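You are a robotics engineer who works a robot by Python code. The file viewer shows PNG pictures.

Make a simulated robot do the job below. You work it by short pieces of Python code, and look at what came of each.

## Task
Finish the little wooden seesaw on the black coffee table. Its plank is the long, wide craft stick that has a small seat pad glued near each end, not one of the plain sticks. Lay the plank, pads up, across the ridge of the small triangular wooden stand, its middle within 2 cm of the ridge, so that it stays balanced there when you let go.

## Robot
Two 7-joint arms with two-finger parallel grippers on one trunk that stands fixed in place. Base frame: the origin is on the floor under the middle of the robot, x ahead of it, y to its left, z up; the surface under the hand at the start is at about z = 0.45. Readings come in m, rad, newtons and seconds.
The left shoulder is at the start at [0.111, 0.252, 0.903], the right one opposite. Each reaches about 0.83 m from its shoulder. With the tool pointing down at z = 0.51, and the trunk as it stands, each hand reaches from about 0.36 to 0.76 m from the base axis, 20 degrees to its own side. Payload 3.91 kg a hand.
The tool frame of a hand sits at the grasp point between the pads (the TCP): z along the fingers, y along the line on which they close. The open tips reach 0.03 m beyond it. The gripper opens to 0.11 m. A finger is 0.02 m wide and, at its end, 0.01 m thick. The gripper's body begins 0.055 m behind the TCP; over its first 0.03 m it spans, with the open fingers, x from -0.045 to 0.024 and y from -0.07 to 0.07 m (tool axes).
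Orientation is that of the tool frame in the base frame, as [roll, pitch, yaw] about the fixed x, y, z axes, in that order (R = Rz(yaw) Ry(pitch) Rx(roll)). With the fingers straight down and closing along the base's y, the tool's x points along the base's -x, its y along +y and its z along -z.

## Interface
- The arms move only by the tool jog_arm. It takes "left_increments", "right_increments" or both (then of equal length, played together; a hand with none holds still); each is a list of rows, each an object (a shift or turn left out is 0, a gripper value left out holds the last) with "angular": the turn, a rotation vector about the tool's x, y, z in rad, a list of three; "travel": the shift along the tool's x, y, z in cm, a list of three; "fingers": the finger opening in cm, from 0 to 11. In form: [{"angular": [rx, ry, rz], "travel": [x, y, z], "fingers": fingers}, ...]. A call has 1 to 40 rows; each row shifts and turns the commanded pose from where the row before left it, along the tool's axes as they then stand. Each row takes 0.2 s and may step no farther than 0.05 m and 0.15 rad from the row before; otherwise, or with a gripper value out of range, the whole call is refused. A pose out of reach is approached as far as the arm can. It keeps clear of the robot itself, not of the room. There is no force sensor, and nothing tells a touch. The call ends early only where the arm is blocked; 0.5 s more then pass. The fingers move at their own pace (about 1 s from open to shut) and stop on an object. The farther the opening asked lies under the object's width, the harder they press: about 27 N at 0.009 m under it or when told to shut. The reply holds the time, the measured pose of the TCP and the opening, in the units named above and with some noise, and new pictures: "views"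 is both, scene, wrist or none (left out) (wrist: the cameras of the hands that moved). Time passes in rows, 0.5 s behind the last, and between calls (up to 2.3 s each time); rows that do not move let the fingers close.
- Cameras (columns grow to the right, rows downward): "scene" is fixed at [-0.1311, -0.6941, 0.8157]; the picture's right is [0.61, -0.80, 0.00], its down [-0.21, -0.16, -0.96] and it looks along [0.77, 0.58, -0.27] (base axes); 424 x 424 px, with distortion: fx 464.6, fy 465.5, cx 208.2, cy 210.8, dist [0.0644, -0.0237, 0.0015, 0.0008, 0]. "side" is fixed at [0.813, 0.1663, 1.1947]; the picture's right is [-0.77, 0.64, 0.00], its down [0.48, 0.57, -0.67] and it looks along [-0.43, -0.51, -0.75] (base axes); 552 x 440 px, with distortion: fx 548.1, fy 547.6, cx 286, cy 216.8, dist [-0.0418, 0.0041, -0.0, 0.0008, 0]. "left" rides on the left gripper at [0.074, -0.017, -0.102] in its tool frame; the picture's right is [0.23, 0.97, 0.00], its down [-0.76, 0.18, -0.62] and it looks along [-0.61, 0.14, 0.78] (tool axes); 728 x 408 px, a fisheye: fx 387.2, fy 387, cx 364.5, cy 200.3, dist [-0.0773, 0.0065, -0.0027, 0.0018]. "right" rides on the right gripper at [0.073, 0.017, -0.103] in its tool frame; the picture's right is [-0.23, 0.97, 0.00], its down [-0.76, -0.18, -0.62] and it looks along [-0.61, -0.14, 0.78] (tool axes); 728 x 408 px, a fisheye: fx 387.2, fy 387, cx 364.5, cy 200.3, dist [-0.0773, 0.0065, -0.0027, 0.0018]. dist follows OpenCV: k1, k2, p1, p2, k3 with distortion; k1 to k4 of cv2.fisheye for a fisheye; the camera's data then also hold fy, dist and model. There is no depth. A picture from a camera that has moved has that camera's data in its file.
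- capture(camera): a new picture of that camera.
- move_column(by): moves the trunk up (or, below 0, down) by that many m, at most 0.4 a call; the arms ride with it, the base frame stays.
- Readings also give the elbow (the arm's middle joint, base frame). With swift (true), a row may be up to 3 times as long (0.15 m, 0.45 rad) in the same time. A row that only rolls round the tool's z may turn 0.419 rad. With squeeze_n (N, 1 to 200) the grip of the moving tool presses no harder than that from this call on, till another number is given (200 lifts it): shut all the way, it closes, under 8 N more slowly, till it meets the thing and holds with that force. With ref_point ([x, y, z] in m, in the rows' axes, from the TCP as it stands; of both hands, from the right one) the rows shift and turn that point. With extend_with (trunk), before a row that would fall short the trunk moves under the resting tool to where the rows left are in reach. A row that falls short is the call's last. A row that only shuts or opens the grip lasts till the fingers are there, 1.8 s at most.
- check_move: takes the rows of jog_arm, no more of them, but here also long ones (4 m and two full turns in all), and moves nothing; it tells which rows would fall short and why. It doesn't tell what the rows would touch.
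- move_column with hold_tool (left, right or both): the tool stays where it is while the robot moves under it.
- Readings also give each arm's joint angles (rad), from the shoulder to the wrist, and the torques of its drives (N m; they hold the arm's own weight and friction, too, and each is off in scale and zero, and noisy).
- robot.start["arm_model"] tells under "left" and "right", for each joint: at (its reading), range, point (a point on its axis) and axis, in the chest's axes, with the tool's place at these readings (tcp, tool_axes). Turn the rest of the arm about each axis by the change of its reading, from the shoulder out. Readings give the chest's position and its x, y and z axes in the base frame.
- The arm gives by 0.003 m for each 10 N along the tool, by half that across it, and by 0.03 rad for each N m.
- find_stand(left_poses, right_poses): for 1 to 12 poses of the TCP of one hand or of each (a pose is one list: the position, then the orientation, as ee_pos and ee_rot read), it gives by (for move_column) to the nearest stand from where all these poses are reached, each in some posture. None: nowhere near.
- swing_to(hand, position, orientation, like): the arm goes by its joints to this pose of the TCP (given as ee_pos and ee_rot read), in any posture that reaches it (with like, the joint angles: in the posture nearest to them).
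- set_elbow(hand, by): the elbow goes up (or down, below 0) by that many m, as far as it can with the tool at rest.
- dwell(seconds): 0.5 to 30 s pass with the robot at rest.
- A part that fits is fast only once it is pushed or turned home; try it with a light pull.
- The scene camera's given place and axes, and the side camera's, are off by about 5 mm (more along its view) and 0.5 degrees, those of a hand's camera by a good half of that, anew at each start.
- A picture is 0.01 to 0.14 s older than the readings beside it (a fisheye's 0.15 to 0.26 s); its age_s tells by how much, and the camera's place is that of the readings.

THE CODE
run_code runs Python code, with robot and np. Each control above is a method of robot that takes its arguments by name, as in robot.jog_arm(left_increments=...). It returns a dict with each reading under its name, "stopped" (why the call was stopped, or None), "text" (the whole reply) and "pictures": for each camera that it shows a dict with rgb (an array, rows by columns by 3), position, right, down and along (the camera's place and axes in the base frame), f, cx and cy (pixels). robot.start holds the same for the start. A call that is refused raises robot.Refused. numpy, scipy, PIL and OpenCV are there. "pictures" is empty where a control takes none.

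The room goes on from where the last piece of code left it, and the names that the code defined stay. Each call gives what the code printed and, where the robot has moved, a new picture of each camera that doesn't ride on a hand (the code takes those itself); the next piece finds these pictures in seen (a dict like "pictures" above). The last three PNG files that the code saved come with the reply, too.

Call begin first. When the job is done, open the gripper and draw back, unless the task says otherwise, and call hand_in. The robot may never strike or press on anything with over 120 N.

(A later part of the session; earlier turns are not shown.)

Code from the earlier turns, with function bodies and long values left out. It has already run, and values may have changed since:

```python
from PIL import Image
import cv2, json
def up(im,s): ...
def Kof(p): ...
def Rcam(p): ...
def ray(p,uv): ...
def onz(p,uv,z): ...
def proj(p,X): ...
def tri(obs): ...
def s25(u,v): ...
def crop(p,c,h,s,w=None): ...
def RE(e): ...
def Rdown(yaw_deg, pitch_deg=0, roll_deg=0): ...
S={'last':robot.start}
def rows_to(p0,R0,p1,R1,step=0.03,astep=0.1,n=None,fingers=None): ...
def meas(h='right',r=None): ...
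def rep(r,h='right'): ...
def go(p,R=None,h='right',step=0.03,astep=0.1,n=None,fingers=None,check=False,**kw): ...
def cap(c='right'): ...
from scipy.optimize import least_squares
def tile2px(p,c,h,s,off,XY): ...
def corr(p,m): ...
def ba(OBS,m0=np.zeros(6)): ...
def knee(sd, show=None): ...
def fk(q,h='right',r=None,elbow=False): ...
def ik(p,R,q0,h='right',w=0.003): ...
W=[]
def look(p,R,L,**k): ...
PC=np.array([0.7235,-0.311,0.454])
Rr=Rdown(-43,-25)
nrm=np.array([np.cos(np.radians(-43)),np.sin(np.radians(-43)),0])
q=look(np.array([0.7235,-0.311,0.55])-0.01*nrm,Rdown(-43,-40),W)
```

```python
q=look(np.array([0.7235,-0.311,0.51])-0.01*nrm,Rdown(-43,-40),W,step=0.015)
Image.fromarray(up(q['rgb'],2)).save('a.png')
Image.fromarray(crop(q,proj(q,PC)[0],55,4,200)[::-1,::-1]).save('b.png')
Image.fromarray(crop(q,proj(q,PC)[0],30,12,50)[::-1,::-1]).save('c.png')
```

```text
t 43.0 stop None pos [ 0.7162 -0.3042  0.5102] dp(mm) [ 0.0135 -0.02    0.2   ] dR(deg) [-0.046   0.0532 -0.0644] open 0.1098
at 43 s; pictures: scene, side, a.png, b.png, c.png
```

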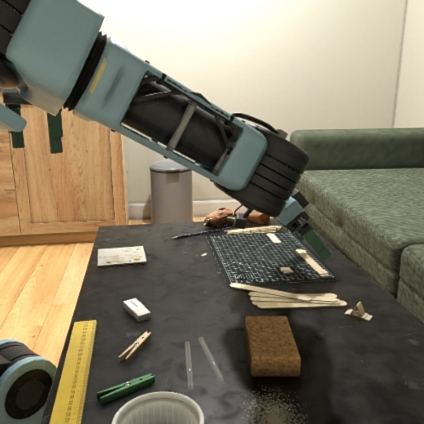

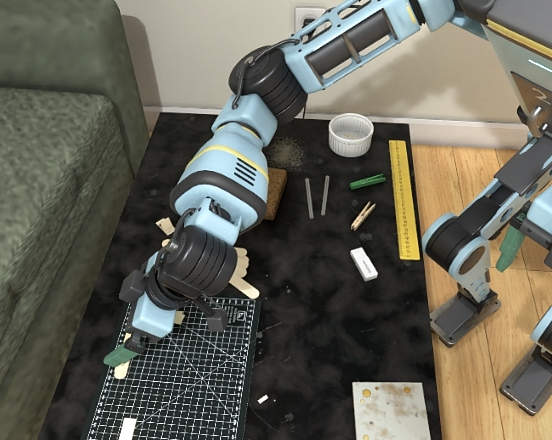

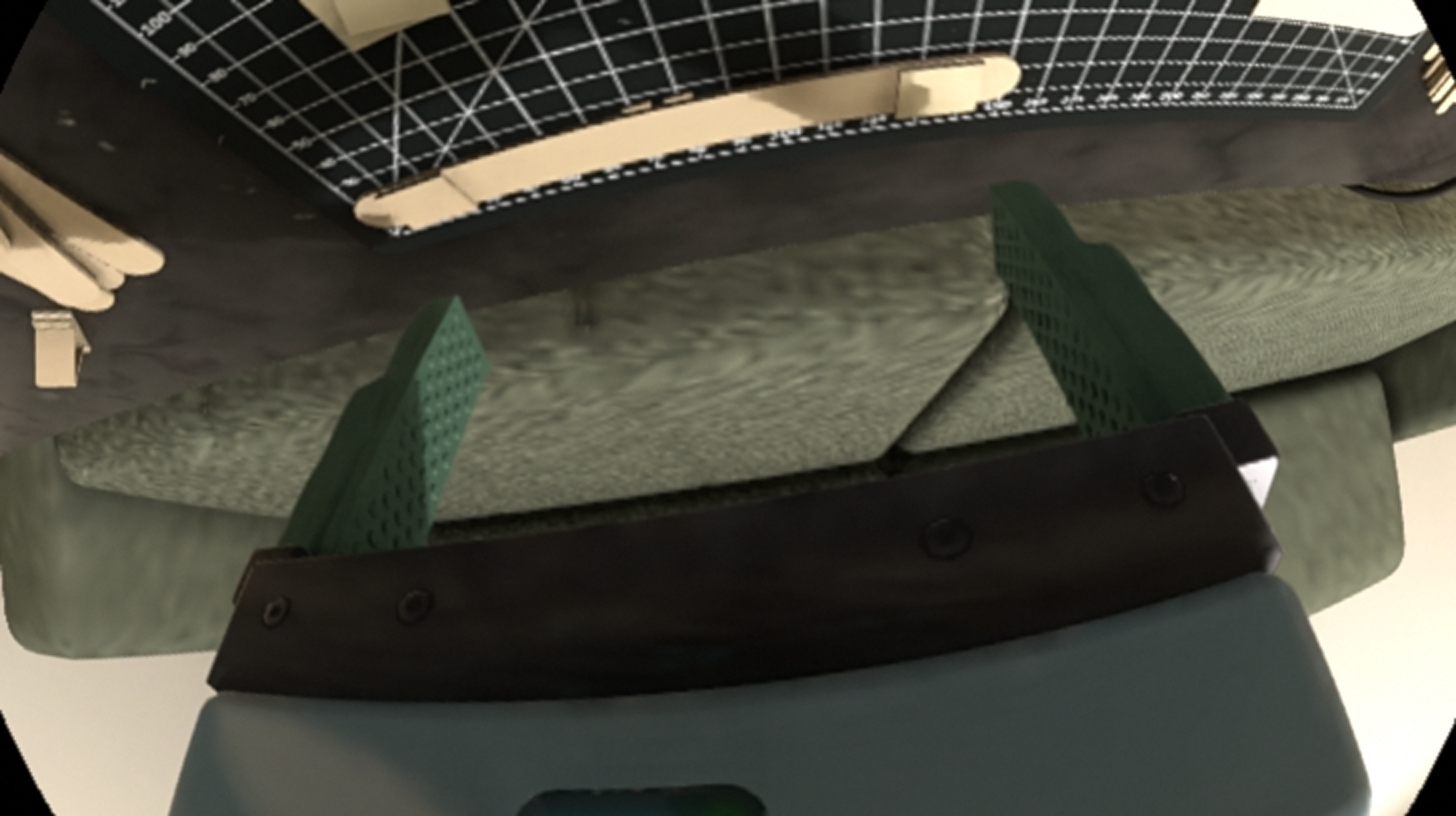

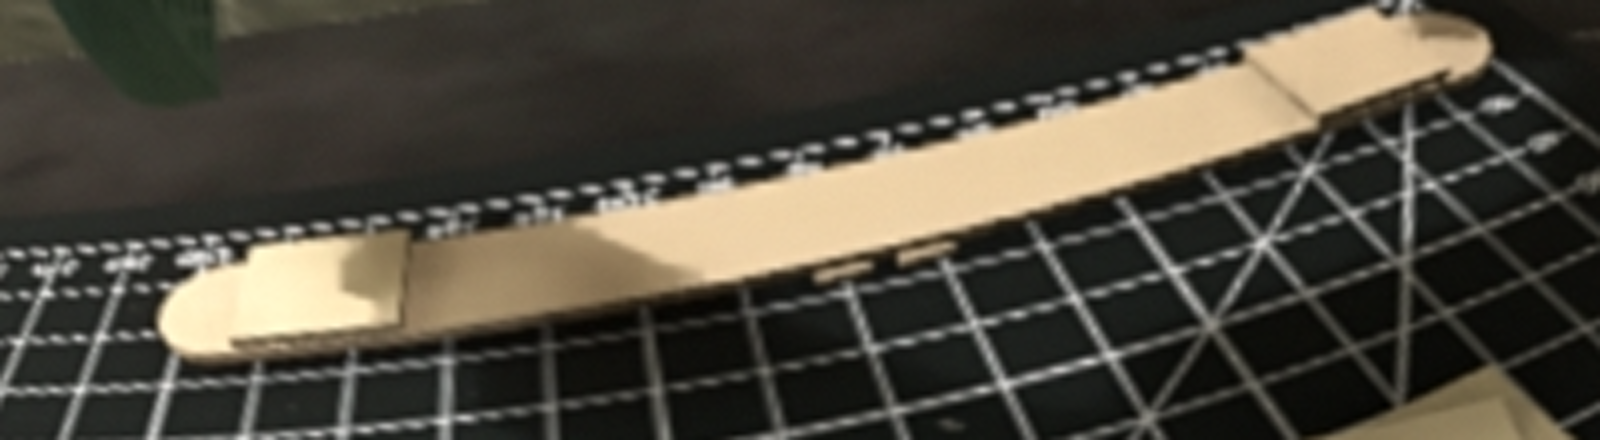

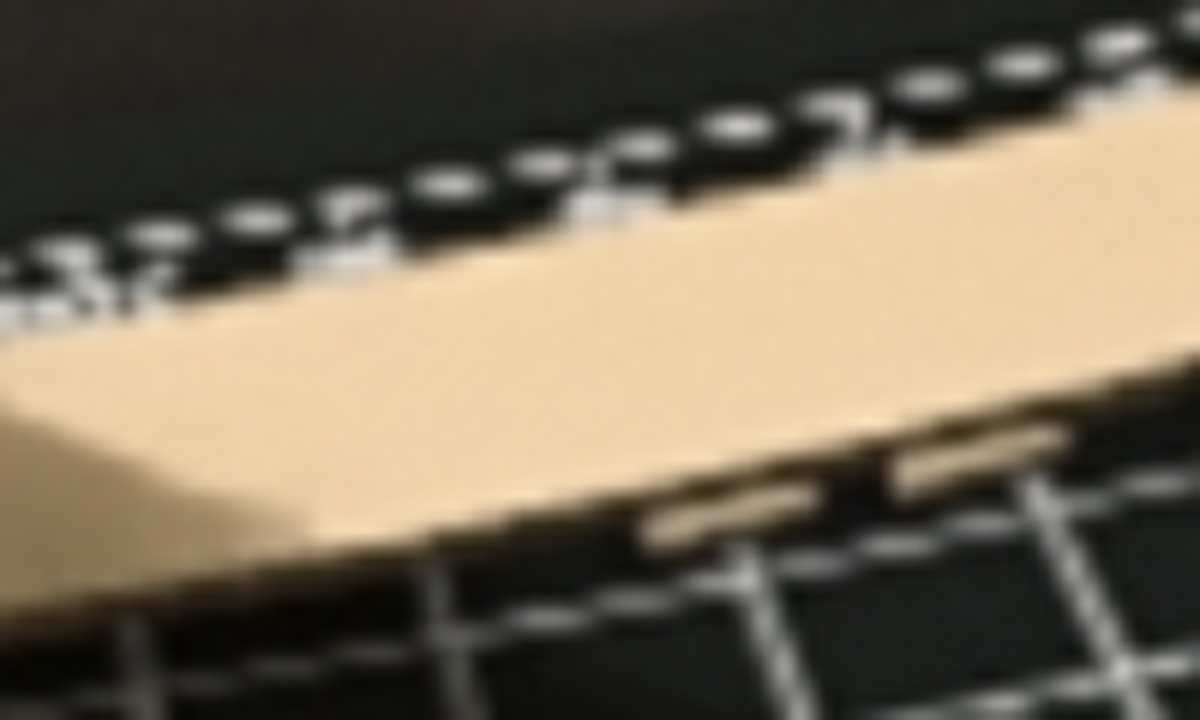

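```python
go(np.array([0.7235,-0.311,0.55])-0.01*nrm,Rdown(-43,-40))
go([0.7235,-0.311,0.55],Rdown(-43))
q=look([0.7235,-0.311,0.54],Rdown(-133),W); print(S['last']['right_joint angles'])
Image.fromarray(up(q['rgb'],2)).save('a.png')
q=look([0.69,-0.25,0.53],Rdown(-90),W)
q=look([0.68,-0.26,0.60],Rdown(-43),W)
q=look([0.66,-0.27,0.52],Rdown(0),W)
q=look([0.68,-0.28,0.53],Rdown(90),W)
q=look([0.7235,-0.311,0.53],Rdown(137),W); print(S['last']['right_joint angles'])
Image.fromarray(up(q['rgb'],2)).save('b.png')
q=look([0.69,-0.345,0.55],Rdown(47),W)
Image.fromarray(up(q['rgb'],2)).save('c.png')
```

```text
t 44.2 stop None pos [ 0.7169 -0.3053  0.5506] dp(mm) [ 0.7135 -1.12    0.6   ] dR(deg) [-0.046   0.0532 -0.0644] open 0.1098
t 46.1 stop None pos [ 0.7238 -0.3111  0.5509] dp(mm) [ 0.3 -0.1  0.9] dR(deg) [-0.0279  0.1041  0.2234] open 0.1098
t 49.3 stop None pos [ 0.7236 -0.3112  0.5387] dp(mm) [ 0.1 -0.2 -1.3] dR(deg) [-0.1879  0.0508 -0.1892] open 0.1098
[1.864, 0.346, -0.824, 0.691, 0.862, -1.573, 2.503]
t 51.6 stop None pos [ 0.6893 -0.2501  0.5315] dp(mm) [-0.7 -0.1  1.5] dR(deg) [-0.0565 -0.3779  0.241 ] open 0.1098
t 53.8 stop None pos [ 0.6798 -0.261   0.5997] dp(mm) [-0.2 -1.  -0.3] dR(deg) [ 0.1957 -0.2602  0.1663] open 0.1098
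t 56.2 stop None pos [ 0.6599 -0.2704  0.5207] dp(mm) [-0.1 -0.4  0.7] dR(deg) [ 0.206   0.1142 -0.206 ] open 0.1098
t 60.1 stop None pos [ 0.6798 -0.2796  0.53  ] dp(mm) [-0.2  0.4  0. ] dR(deg) [-0.172  -0.2057 -0.0687] open 0.1098
t 62.4 stop None pos [ 0.7234 -0.3115  0.5309] dp(mm) [-0.1 -0.5  0.9] dR(deg) [-0.0639 -0.0188  0.1427] open 0.1098
[1.997, 0.407, -1.306, 0.672, 1.283, -1.422, -2.143]
t 66.0 stop None pos [ 0.6897 -0.3454  0.5494] dp(mm) [-0.3 -0.4 -0.6] dR(deg) [-0.1355 -0.3122 -0.2703] open 0.1098
at 67 s; pictures: scene, side, a.png, b.png, c.png
```

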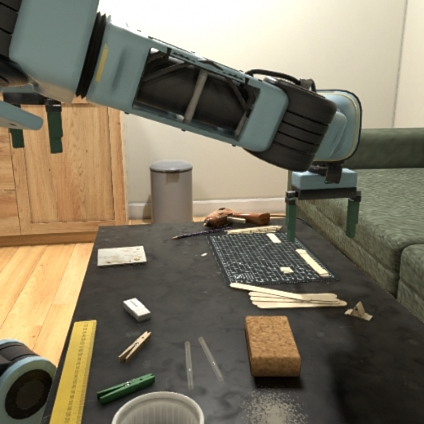

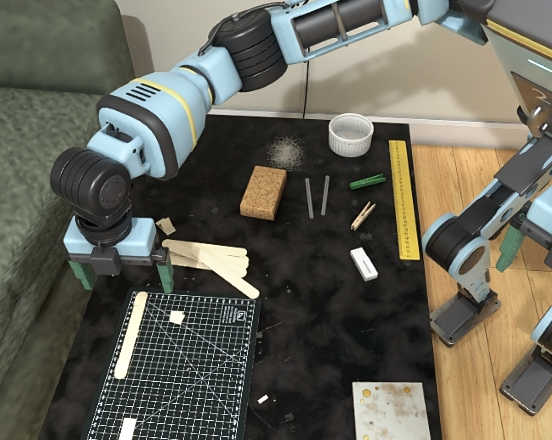

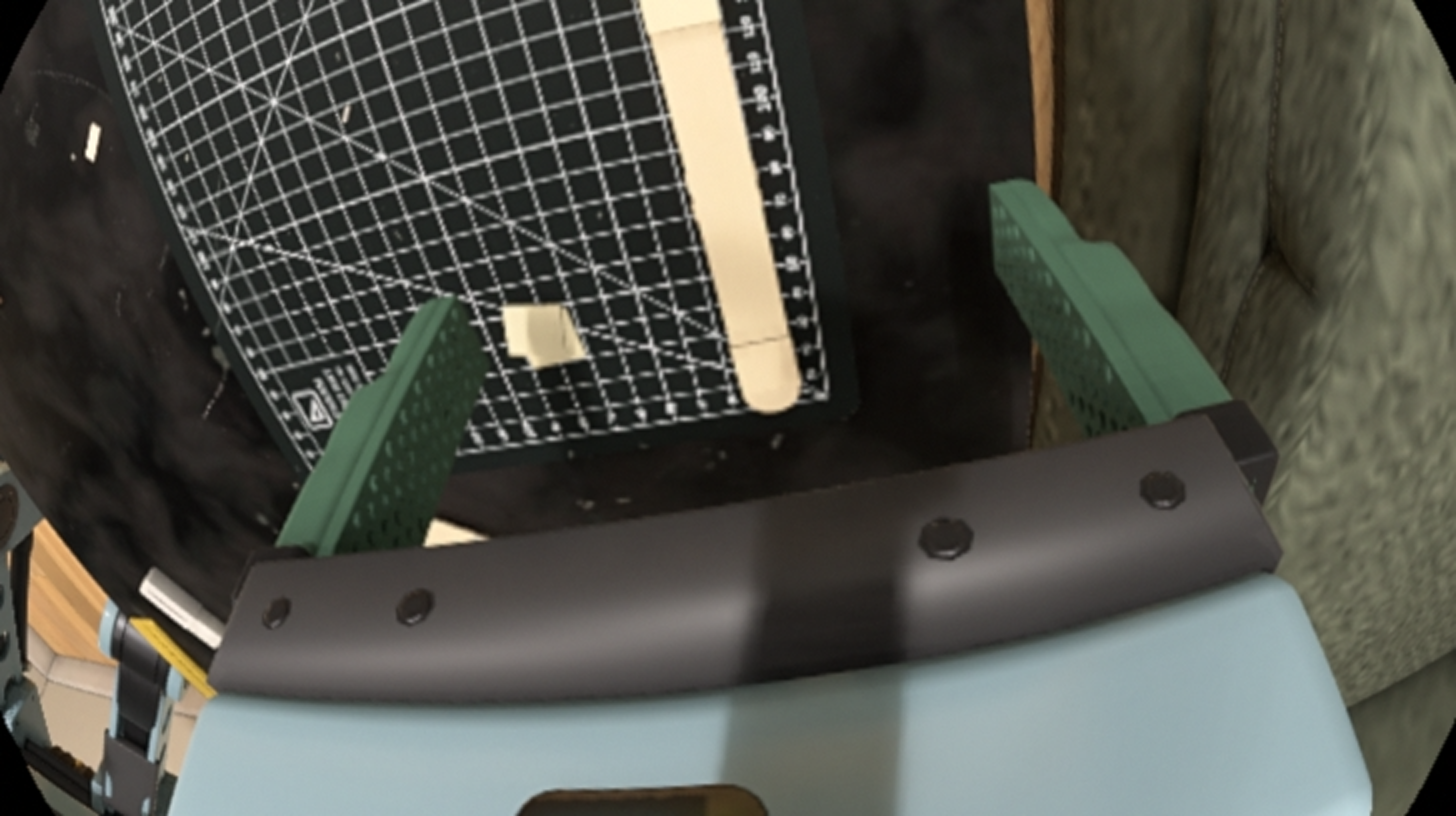

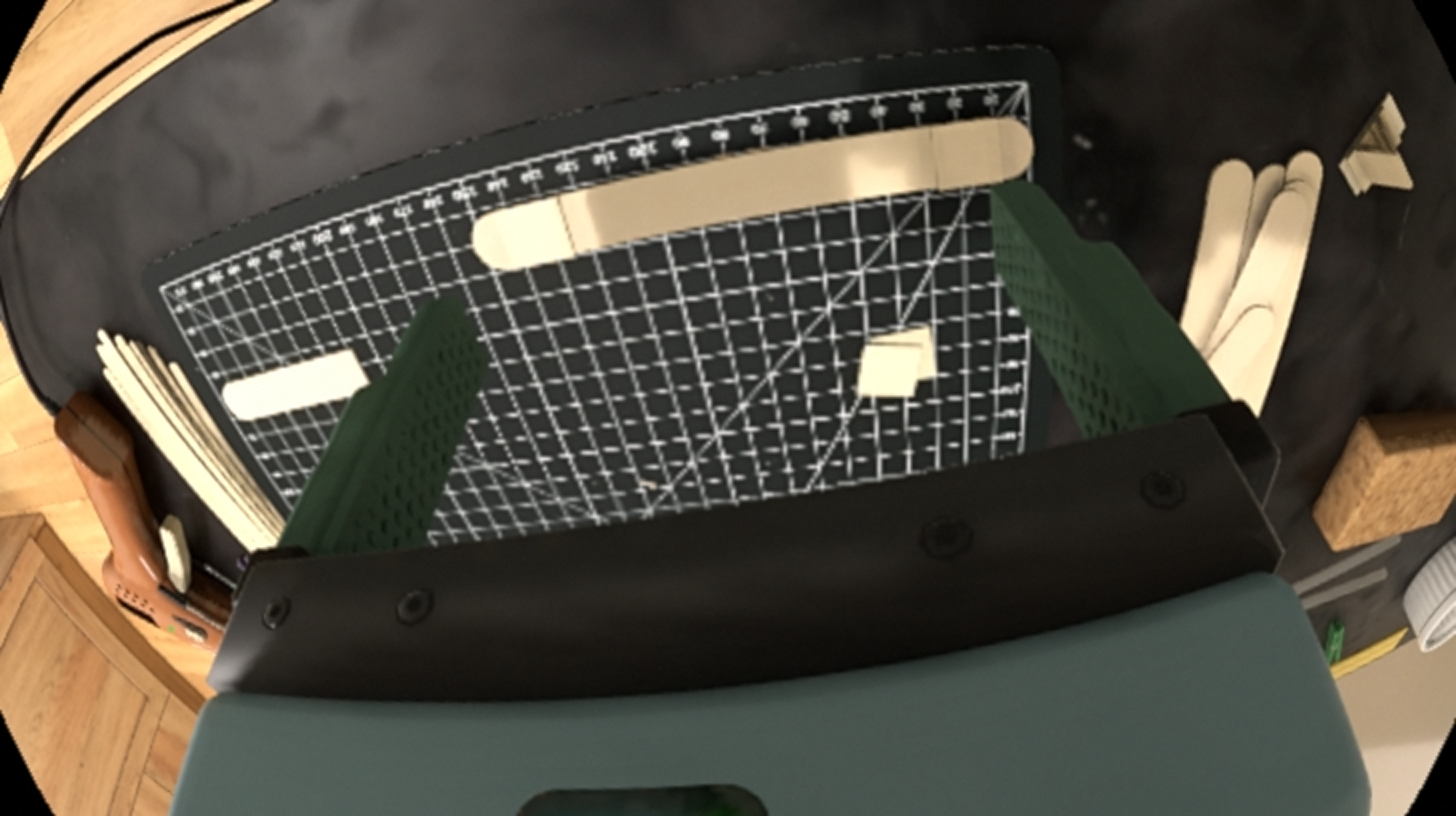

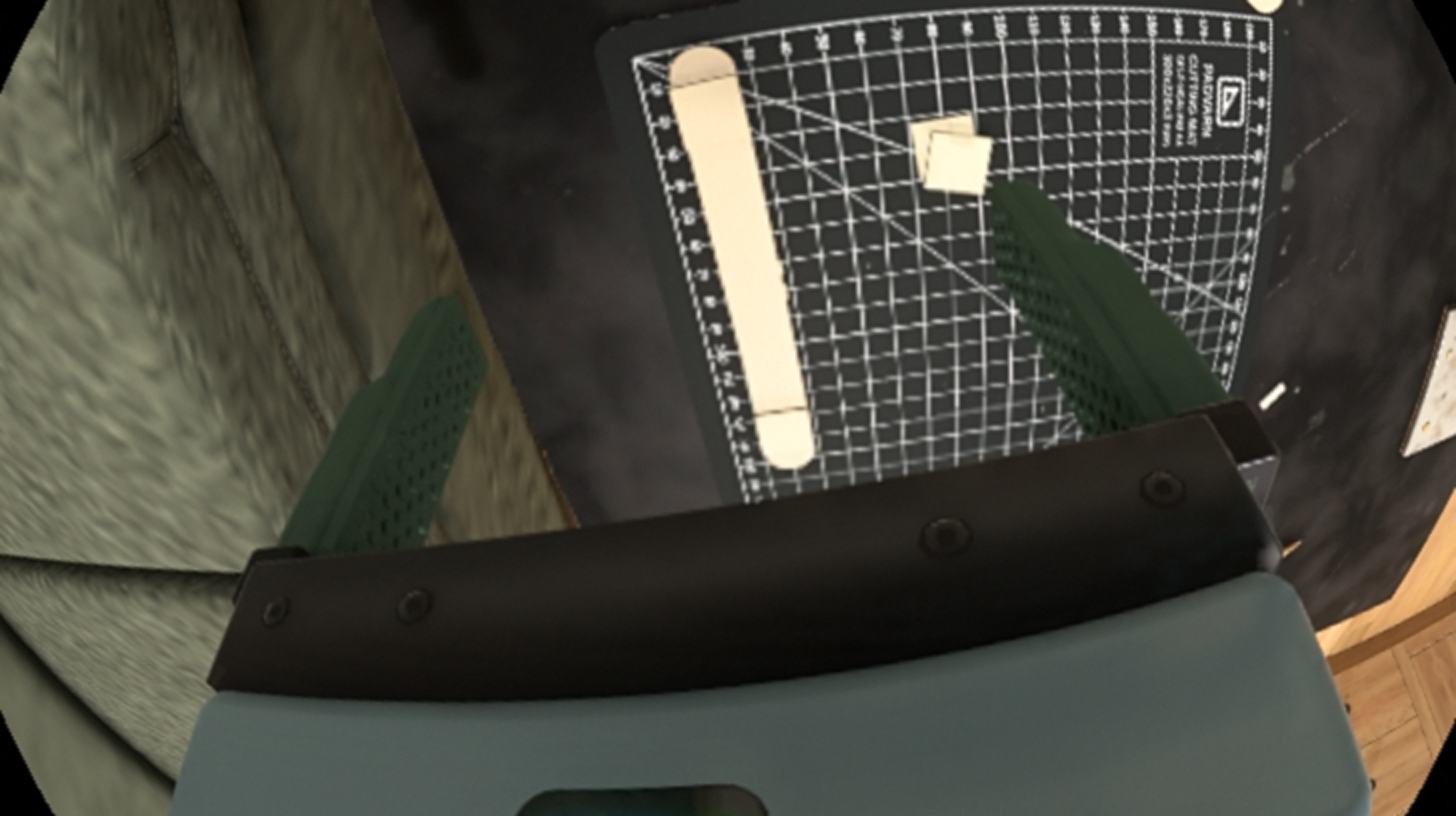

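```python
print(len(W))
def h2(u,v): return ((u+.5)/2-.5,(v+.5)/2-.5)
ob=[(W[2],(0,0),h2(461,303)),(W[2],(280,0),h2(1329,191)),(W[4],(0,0),h2(394,235)),(W[4],(280,0),h2(1357,106)),
(W[5],(0,0),h2(828,398)),(W[10],(0,0),h2(1026,82)),(W[10],(280,0),h2(161,289)),(W[11],(0,0),h2(634,60)),(W[11],(0,200),h2(1272,18)),(W[3],(0,0),h2(402,108))]
def matX(g,uv):
    uv=np.atleast_2d(np.array(uv,float))*0.001
    c,s=np.cos(g[3]),np.sin(g[3])
    return np.c_[g[0]+c*uv[:,0]-s*uv[:,1],g[1]+s*uv[:,0]+c*uv[:,1],np.full(len(uv),g[2])]
def f(x):
    return np.concatenate([proj(corr(p,x[:6]),matX(x[6:],k))[0]-u for p,k,u in ob]+[x[:3]/0.003,x[3:6]/0.005])
s=least_squares(f,np.r_[np.zeros(6),0.68,-0.38,0.453,0.8],x_scale=0.001);print(s.x,s.fun)
M=s.x[:6];G=s.x[6:]
def rect(p,M,G,u0=-20,u1=300,v0=-20,v1=220,res=4,dz=0):
    uu,vv=np.meshgrid(np.arange(u0,u1,1/res),np.arange(v0,v1,1/res))
    X=matX(G,np.c_[uu.ravel(),vv.ravel()]);X[:,2]+=dz
    px=proj(corr(p,M),X).reshape(uu.shape+(2,)).astype(np.float32)
    return cv2.remap(p['rgb'],px[...,0],px[...,1],cv2.INTER_CUBIC),px
ims=[rect(p,M,G,res=1.6)[0] for p in W]
Image.fromarray(np.vstack([np.hstack(ims[i:i+3]) for i in range(0,12,3)])).save('a.png')
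```

```text
12
[ 0.0009  0.0012 -0.0019 -0.0017 -0.0015  0.0003  0.6779 -0.3812  0.4522
  0.7827] [-0.4872  1.4043 -0.1502  1.273   1.0027  0.0537  0.2856 -0.5886 -0.5496
  0.2992 -1.0296  0.2379 -0.3388  0.654   0.5635 -1.8542  0.1043 -0.5278
  0.4889 -0.7026  0.3084  0.3873 -0.6197 -0.34   -0.3031  0.0668]
at 67 s; pictures: a.png
```

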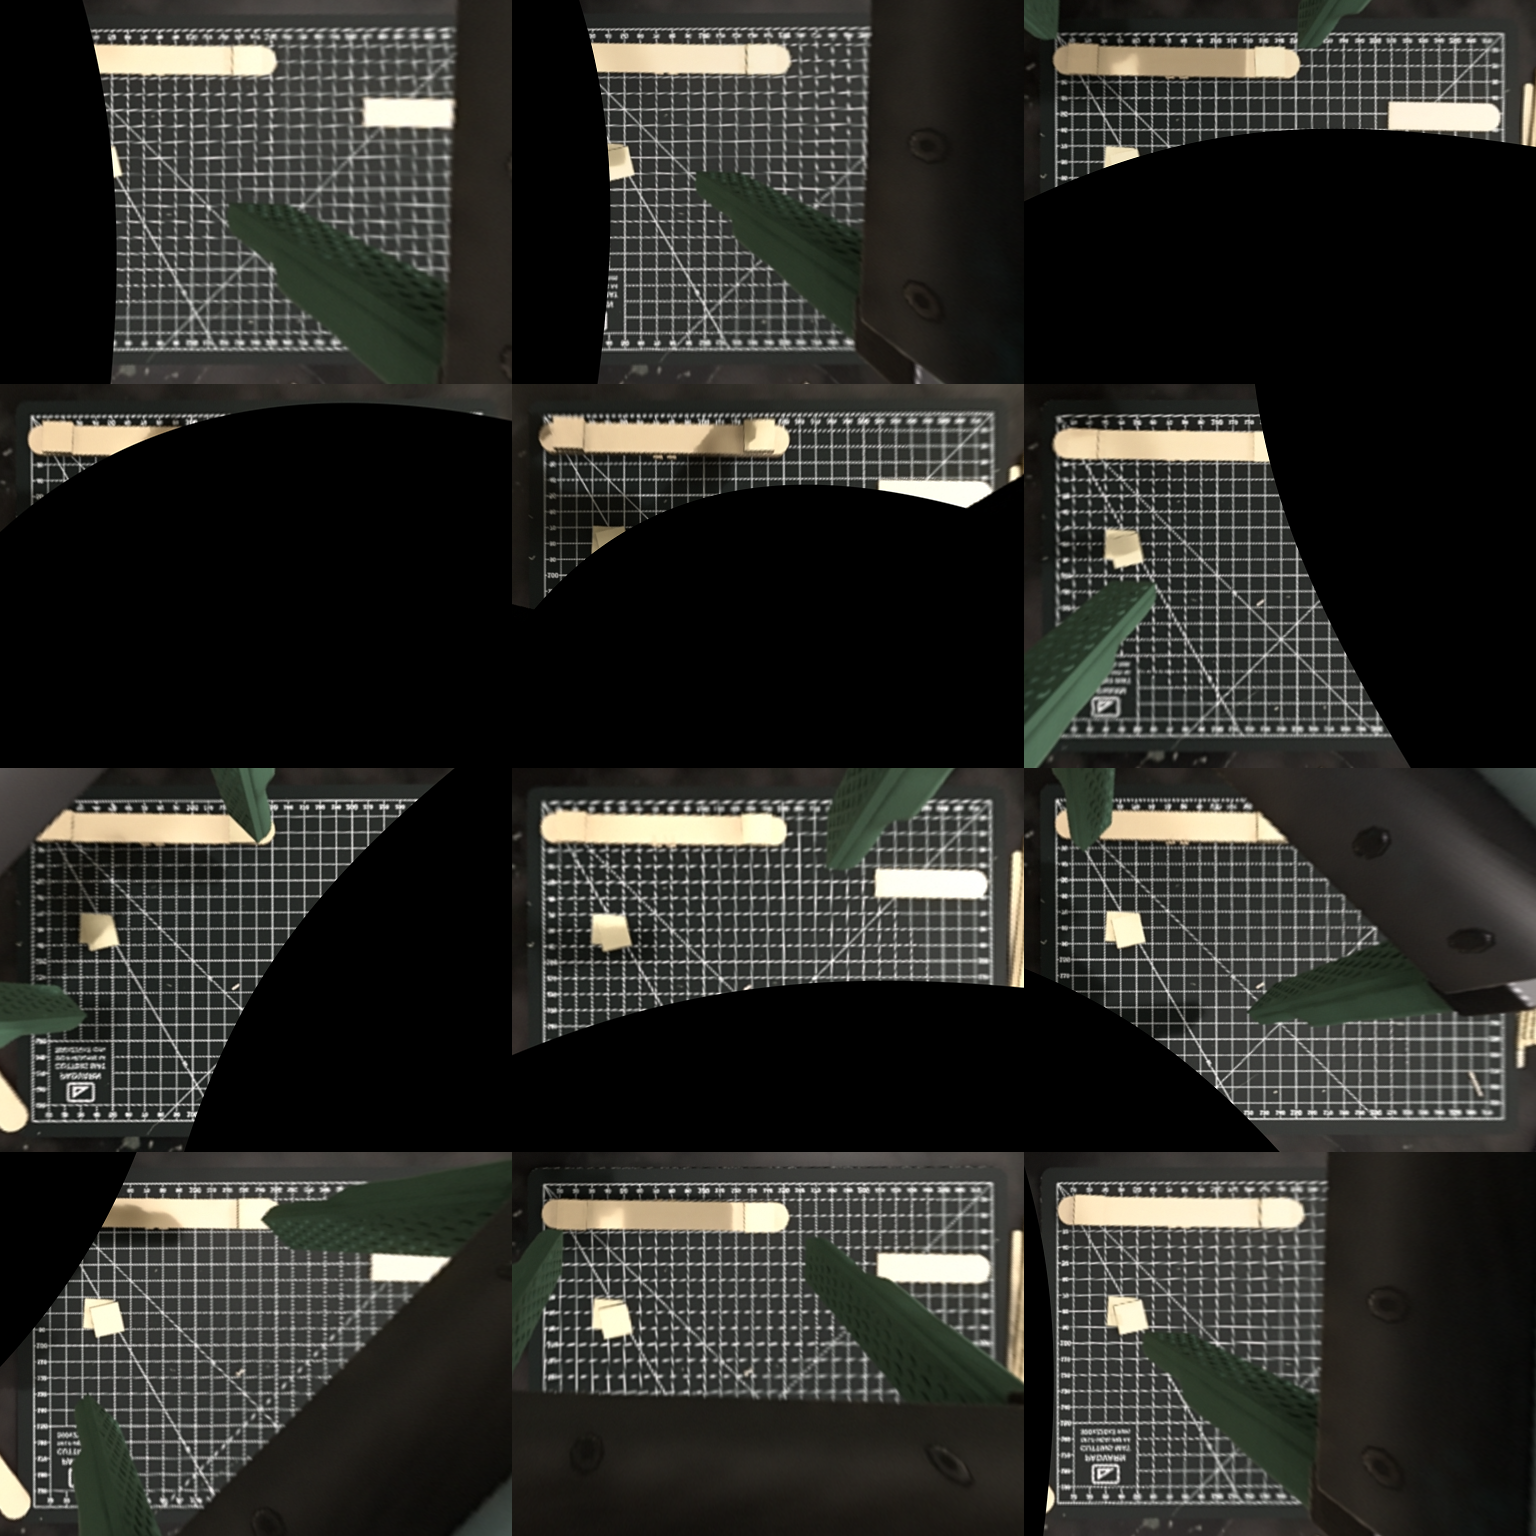

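```python
from scipy.ndimage import gaussian_filter1d
def crossings(p,M,G):
    res=4;im,px=rect(p,M,G,res=res);g=im.astype(float).min(2);out=[]
    col=im.astype(float)
    for i in range(1,28):
        for j in range(1,20):
            x=(i*10+20)*res;y=(j*10+20)*res;h=18
            pp=px[y-h:y+h+1,x-h:x+h+1]
            if pp[...,0].min()<3 or pp[...,0].max()>724 or pp[...,1].min()<3 or pp[...,1].max()>404: continue
            if (i<6 and j>14) or (j<4 and i<17): continue
            w=g[y-h:y+h+1,x-h:x+h+1];c=col[y-h:y+h+1,x-h:x+h+1]
            if np.median(w)>110 or (c[...,0]-c[...,2]).max()>30 or (c[...,1]-c[...,0]).max()>20: continue
            o=[]
            for a in(0,1):
                pr=gaussian_filter1d(w.mean(a),1.5);k=np.argmax(pr[6:-6])+6
                b=np.percentile(pr,30)
                if pr[k]-b<25 or k in(6,len(pr)-7): break
                ww=np.clip(pr[k-6:k+7]-(b+0.3*(pr[k]-b)),0,None)
                o.append(k-h+(ww@np.arange(-6,7))/ww.sum())
            if len(o)<2: continue
            uv=np.array([i*10+o[0]/res,j*10+o[1]/res])
            out.append([i*10,j*10,*proj(corr(p,M),matX(G,uv))[0]])
    return np.array(out).reshape(-1,4)
for it in range(2):
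    CR=[crossings(p,M,G) for p in W];print([len(c) for c in CR])
    def f(x):
        return np.concatenate([(proj(corr(p,x[:6]),matX(x[6:10],c[:,:2]))-c[:,2:]).ravel()/np.sqrt(max(len(c),60)/60) for p,c in zip(W,CR) if len(c)])
    s=least_squares(f,np.r_[M,G],x_scale=0.001,loss='soft_l1',f_scale=0.5);M=s.x[:6];G=s.x[6:10]
    print(np.round(s.x*1000,2),np.sqrt(np.mean(s.fun**2)))
for p,c in zip(W,CR):
    if len(c)<15: continue
    q=corr(p,M);X=matX(G,c[:,:2]);r0=proj(q,X)-c[:,2:]
    s=least_squares(lambda m:(proj(corr(q,m),X)-c[:,2:]).ravel(),np.zeros(6),x_scale=0.001,loss='soft_l1',f_scale=0.3)
    e=np.array([onz(q,u,G[2]) for u in c[:,2:]])-X
    print(len(c),'rms0 %.2f rms1 %.2f'%(np.sqrt((r0**2).mean()),np.sqrt((s.fun**2).mean())),np.round(1000*Rcam(q)@s.x[:3],2),np.round(1000*Rcam(q)@s.x[3:],1),'err mm',np.round(1000*np.median(e,0),2))
```

```text
[257, 193, 91, 0, 61, 190, 179, 198, 248, 200, 214, 161]
[   0.79    1.26   -2.92   -3.81    1.4     0.87  677.98 -381.09  452.73
  780.88] 0.5580971945423773
[262, 201, 92, 0, 62, 192, 179, 201, 254, 209, 213, 162]
[   0.8     1.26   -2.91   -3.78    1.37    0.97  677.99 -381.09  452.73
  780.84] 0.5520042046160136
262 rms0 0.69 rms1 0.21 [-0.22  0.85  0.32] [-0.5 -0.3 -0.7] err mm [-0.01 -0.82  0.  ]
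201 rms0 1.19 rms1 0.26 [-0.35  1.26 -0.89] [ 0.1  1.4 -0. ] err mm [ 0.71 -0.69  0.  ]
92 rms0 1.38 rms1 0.07 [ 0.98 -0.49 -0.15] [-1.   0.7 -2.2] err mm [-0.73  0.93  0.  ]
62 rms0 0.29 rms1 0.12 [0.61 0.61 0.56] [-0.5  4.2 -3. ] err mm [0.08 0.02 0.  ]
192 rms0 0.81 rms1 0.12 [-0.91  0.06  0.27] [ 1.6 -1.7 -1.1] err mm [ 0.61 -0.53  0.  ]
179 rms0 0.21 rms1 0.11 [ 0.18  0.22 -0.6 ] [-1.9  1.2 -0.4] err mm [-0.02 -0.04  0.  ]
201 rms0 0.80 rms1 0.16 [ 0.76 -0.32 -0.33] [-1.2  0.1  0.7] err mm [-0.66  0.52  0.  ]
254 rms0 0.26 rms1 0.14 [-0.32  0.74 -0.11] [-2.5 -1.2 -1.6] err mm [ 0.11 -0.11  0.  ]
209 rms0 1.97 rms1 0.12 [ 0.43 -0.17 -2.39] [-0.8  1.6  0.8] err mm [0.24 1.98 0.  ]
213 rms0 0.93 rms1 0.19 [-0.14  1.   -0.29] [-1.2 -3.8  0.3] err mm [-0.72 -0.31  0.  ]
162 rms0 0.53 rms1 0.26 [-0.52  0.27 -0.27] [-1.4 -0.3 -1.6] err mm [0.35 0.34 0.  ]
at 67 s; pictures: none, as the robot has not moved
```

```python
def pnp(p,it=2):
    q=corr(p,M)
    for _ in range(it):
        c=crossings(q,np.zeros(6),G);X=matX(G,c[:,:2])
        s=least_squares(lambda m:np.r_[(proj(corr(q,m),X)-c[:,2:]).ravel(),0.05*m[:3]/0.002,0.05*m[3:]/0.003],np.zeros(6),x_scale=0.001,loss='soft_l1',f_scale=0.3)
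        q=corr(q,s.x)
    q['n']=len(c);q['rms']=np.sqrt((s.fun**2).mean())
    return q
WP={i:pnp(W[i]) for i in [0,1,2,4,5,6,7,8,9,10,11]}
Z6=np.zeros(6)
ims=[]
for i in [2,4,10,7,11,5]:
    im=rect(WP[i],Z6,G,-5,155,2,36,res=10,dz=0.003)[0].copy()
    for u in range(0,151,10): cv2.line(im,((u+5)*10,0),((u+5)*10,15),(255,0,0),1)
    ims.append(im)
Image.fromarray(np.vstack(ims[:3])).save('a.png');Image.fromarray(np.vstack(ims[3:])).save('b.png')
```

```text
at 67 s; pictures: a.png, b.png
```

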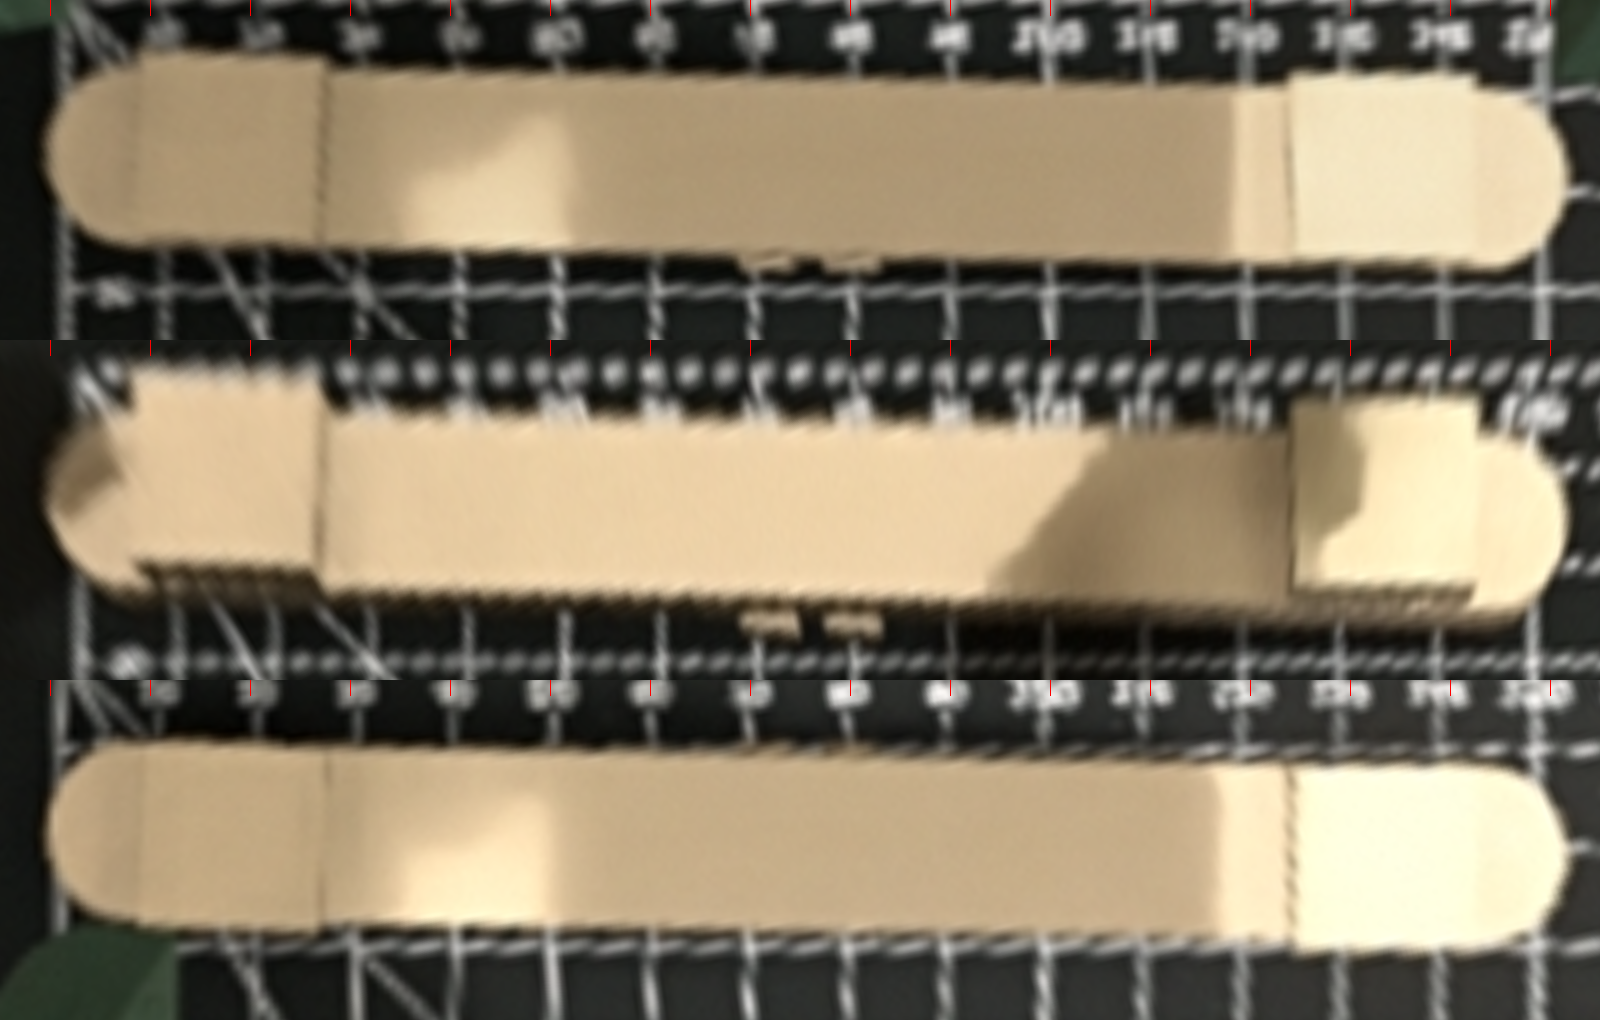

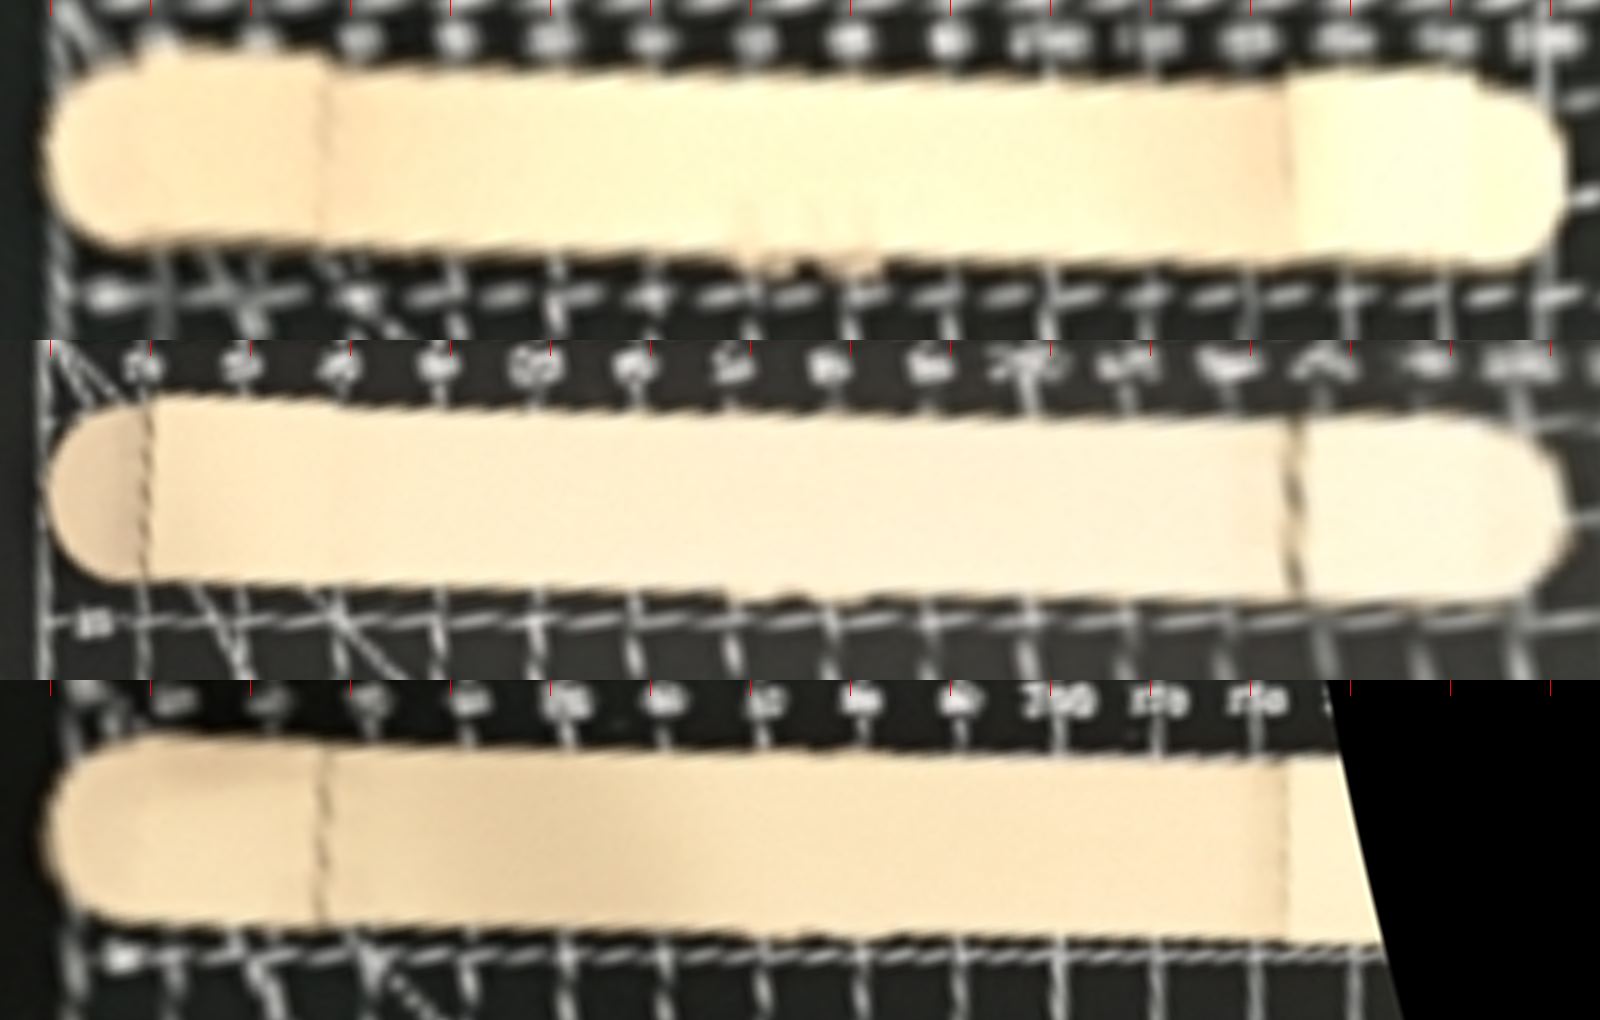

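```python
V2=[]
go([0.56,-0.468,0.57],Rdown(0))
go([0.55,-0.468,0.57],Rdown(0,-35),check=True)
go([0.55,-0.468,0.57],Rdown(0,-35))
q=look([0.55,-0.462,0.53],Rdown(0,-35),V2,step=0.015)
print(q['position'],S['last']['right_joint angles'],S['last']['right_elbow'])
Image.fromarray(up(q['rgb'],2)).save('a.png')
Image.fromarray(crop(q,proj(q,[0.561,-0.468,0.462])[0],50,9,70)[::-1,::-1]).save('b.png')
```

```text
t 68.8 stop None pos [ 0.5596 -0.4675  0.5707] dp(mm) [-0.4  0.5  0.7] dR(deg) [-0.0914 -0.1718 -0.0914] open 0.1098
every row is in reach
t 70.5 stop None pos [ 0.5494 -0.4669  0.5702] dp(mm) [-0.6  1.1  0.2] dR(deg) [-0.2154  0.1074 -0.4139] open 0.1098
t 71.4 stop None pos [ 0.5517 -0.4617  0.5293] dp(mm) [ 1.7  0.3 -0.7] dR(deg) [-0.1216  0.1071 -0.2909] open 0.1098
[ 0.4318 -0.4439  0.5725] [1.332, 1.379, -1.044, 1.878, 0.817, -0.709, 0.782] [0.1825, -0.5755, 0.8027]
at 72 s; pictures: scene, side, a.png, b.png
```

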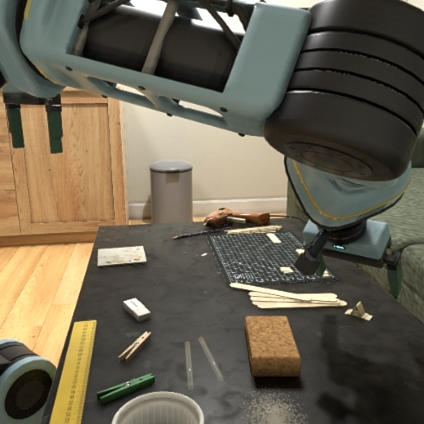

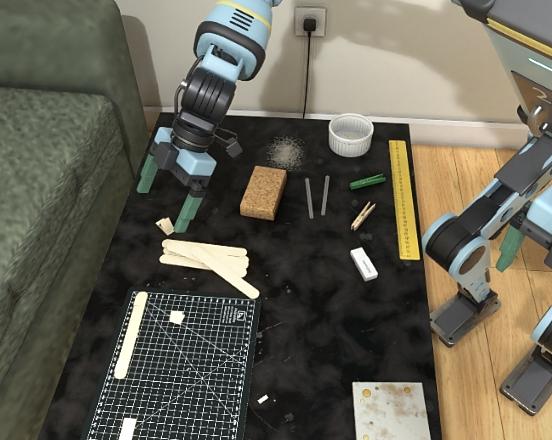

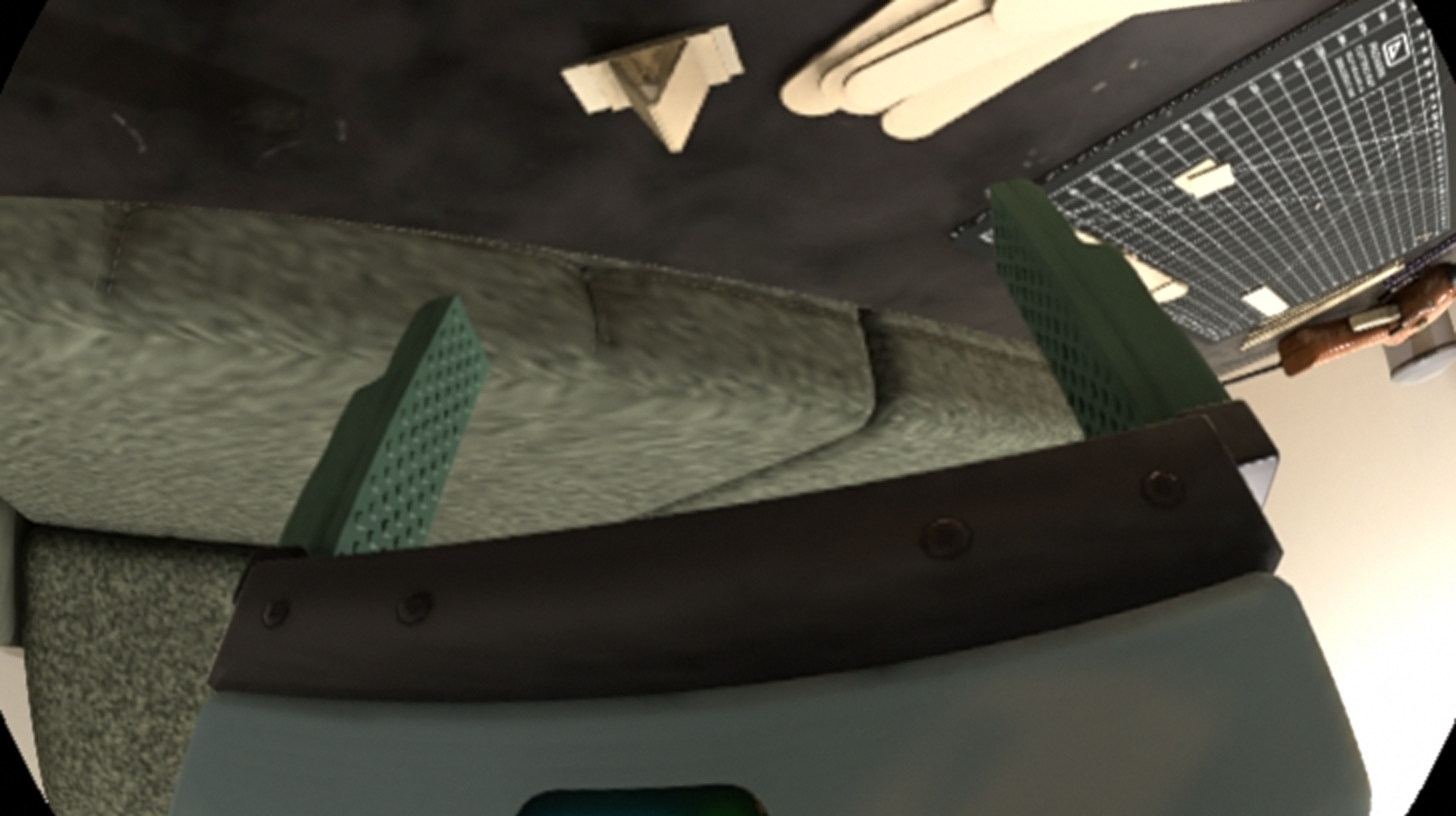

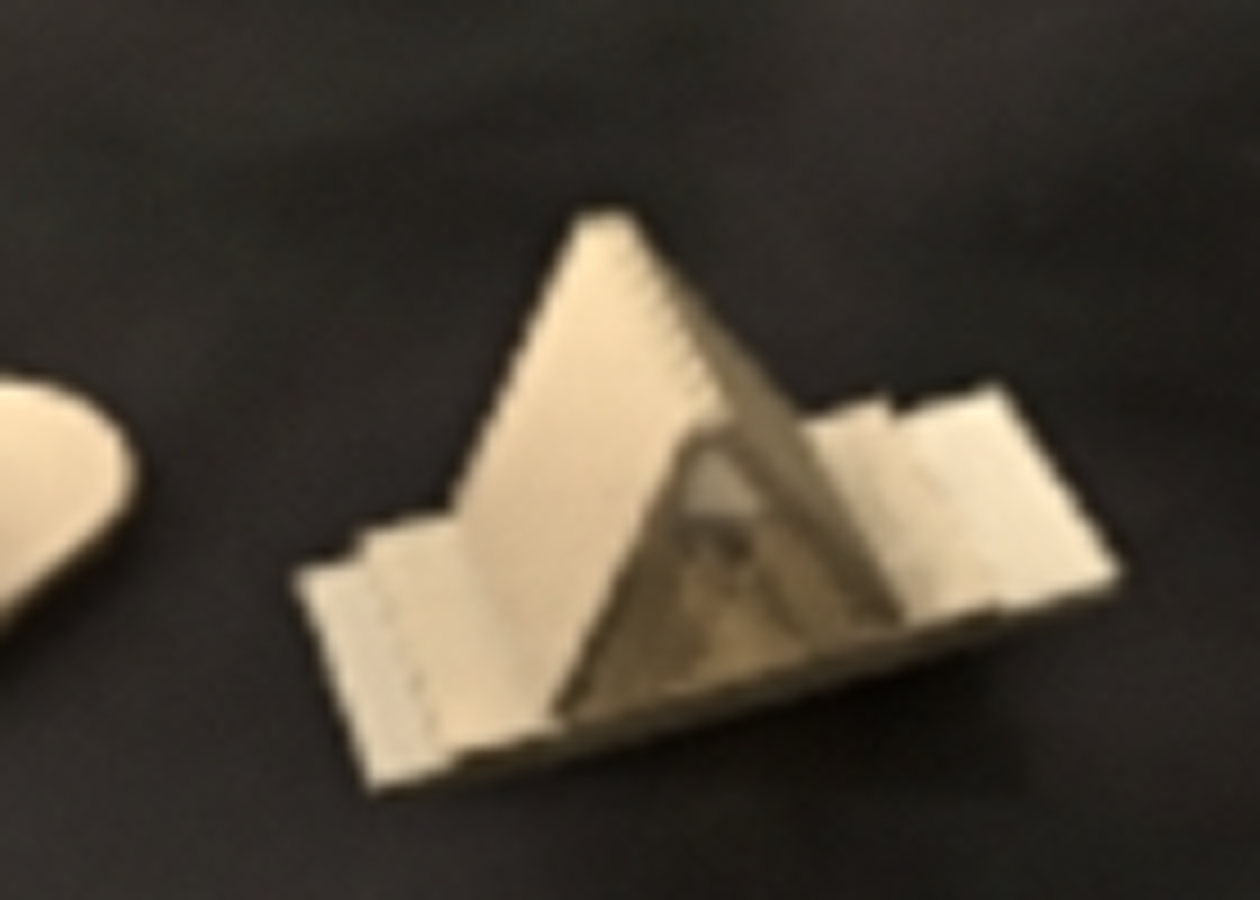

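```python
go([0.55,-0.468,0.56],Rdown(0,-35))
go([0.56,-0.468,0.55],Rdown(0))
q=look([0.575,-0.485,0.515],Rdown(0),V2,step=0.015)
go([0.56,-0.468,0.53],Rdown(-45))
q=look([0.561,-0.493,0.515],Rdown(-90),V2,step=0.015)
q=look([0.581,-0.493,0.515],Rdown(-90),V2,step=0.015)
q=look([0.541,-0.47,0.515],Rdown(-90),V2,step=0.015)
q=look([0.561,-0.44,0.515],Rdown(-90),V2,step=0.015)
q=look([0.561,-0.468,0.53],Rdown(-135),V2,step=0.015);print(S['last']['right_joint angles'])
C0=np.array([0.561,-0.468,0.462])
ims=[crop(p,proj(corr(p,M),C0)[0],60,4.5) for p in V2[1:]]
Image.fromarray(np.vstack([np.hstack(ims[:3]),np.hstack(ims[3:])])).save('a.png')
```

```text
t 72.7 stop None pos [ 0.5496 -0.4674  0.5604] dp(mm) [-0.4  0.6  0.4] dR(deg) [-0.1216  0.1071 -0.2909] open 0.1098
t 74.6 stop None pos [ 0.5605 -0.4685  0.5503] dp(mm) [ 0.5 -0.5  0.3] dR(deg) [ 0.2631 -0.0575 -0.0911] open 0.1098
t 75.6 stop None pos [ 0.576  -0.4864  0.5153] dp(mm) [ 1.  -1.4  0.3] dR(deg) [ 0.2631 -0.0575 -0.0911] open 0.1098
t 78.1 stop None pos [ 0.5604 -0.4685  0.5308] dp(mm) [ 0.4 -0.5  0.8] dR(deg) [-0.0236  0.1051 -0.4695] open 0.1098
t 79.9 stop None pos [ 0.5618 -0.493   0.5152] dp(mm) [0.8 0.  0.2] dR(deg) [ 0.1149  0.1483 -0.2174] open 0.1098
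t 81.1 stop None pos [ 0.582  -0.4931  0.5159] dp(mm) [ 1.  -0.1  0.9] dR(deg) [0.1719 0.2059 0.012 ] open 0.1098
t 82.8 stop None pos [ 0.5419 -0.471   0.5144] dp(mm) [ 0.9 -1.  -0.6] dR(deg) [-0.0573  0.034   0.0117] open 0.1098
t 84.2 stop None pos [ 0.5623 -0.44    0.5165] dp(mm) [1.3 0.  1.5] dR(deg) [ 0.0574  0.1485 -0.1028] open 0.1098
t 86.6 stop None pos [ 0.5603 -0.4679  0.5291] dp(mm) [-0.7  0.1 -0.9] dR(deg) [ 0.3482  0.0234 -0.1942] open 0.1098
[1.539, 1.073, -0.92, 1.478, 1.239, -1.48, 2.656]
at 87 s; pictures: scene, side, a.png
```

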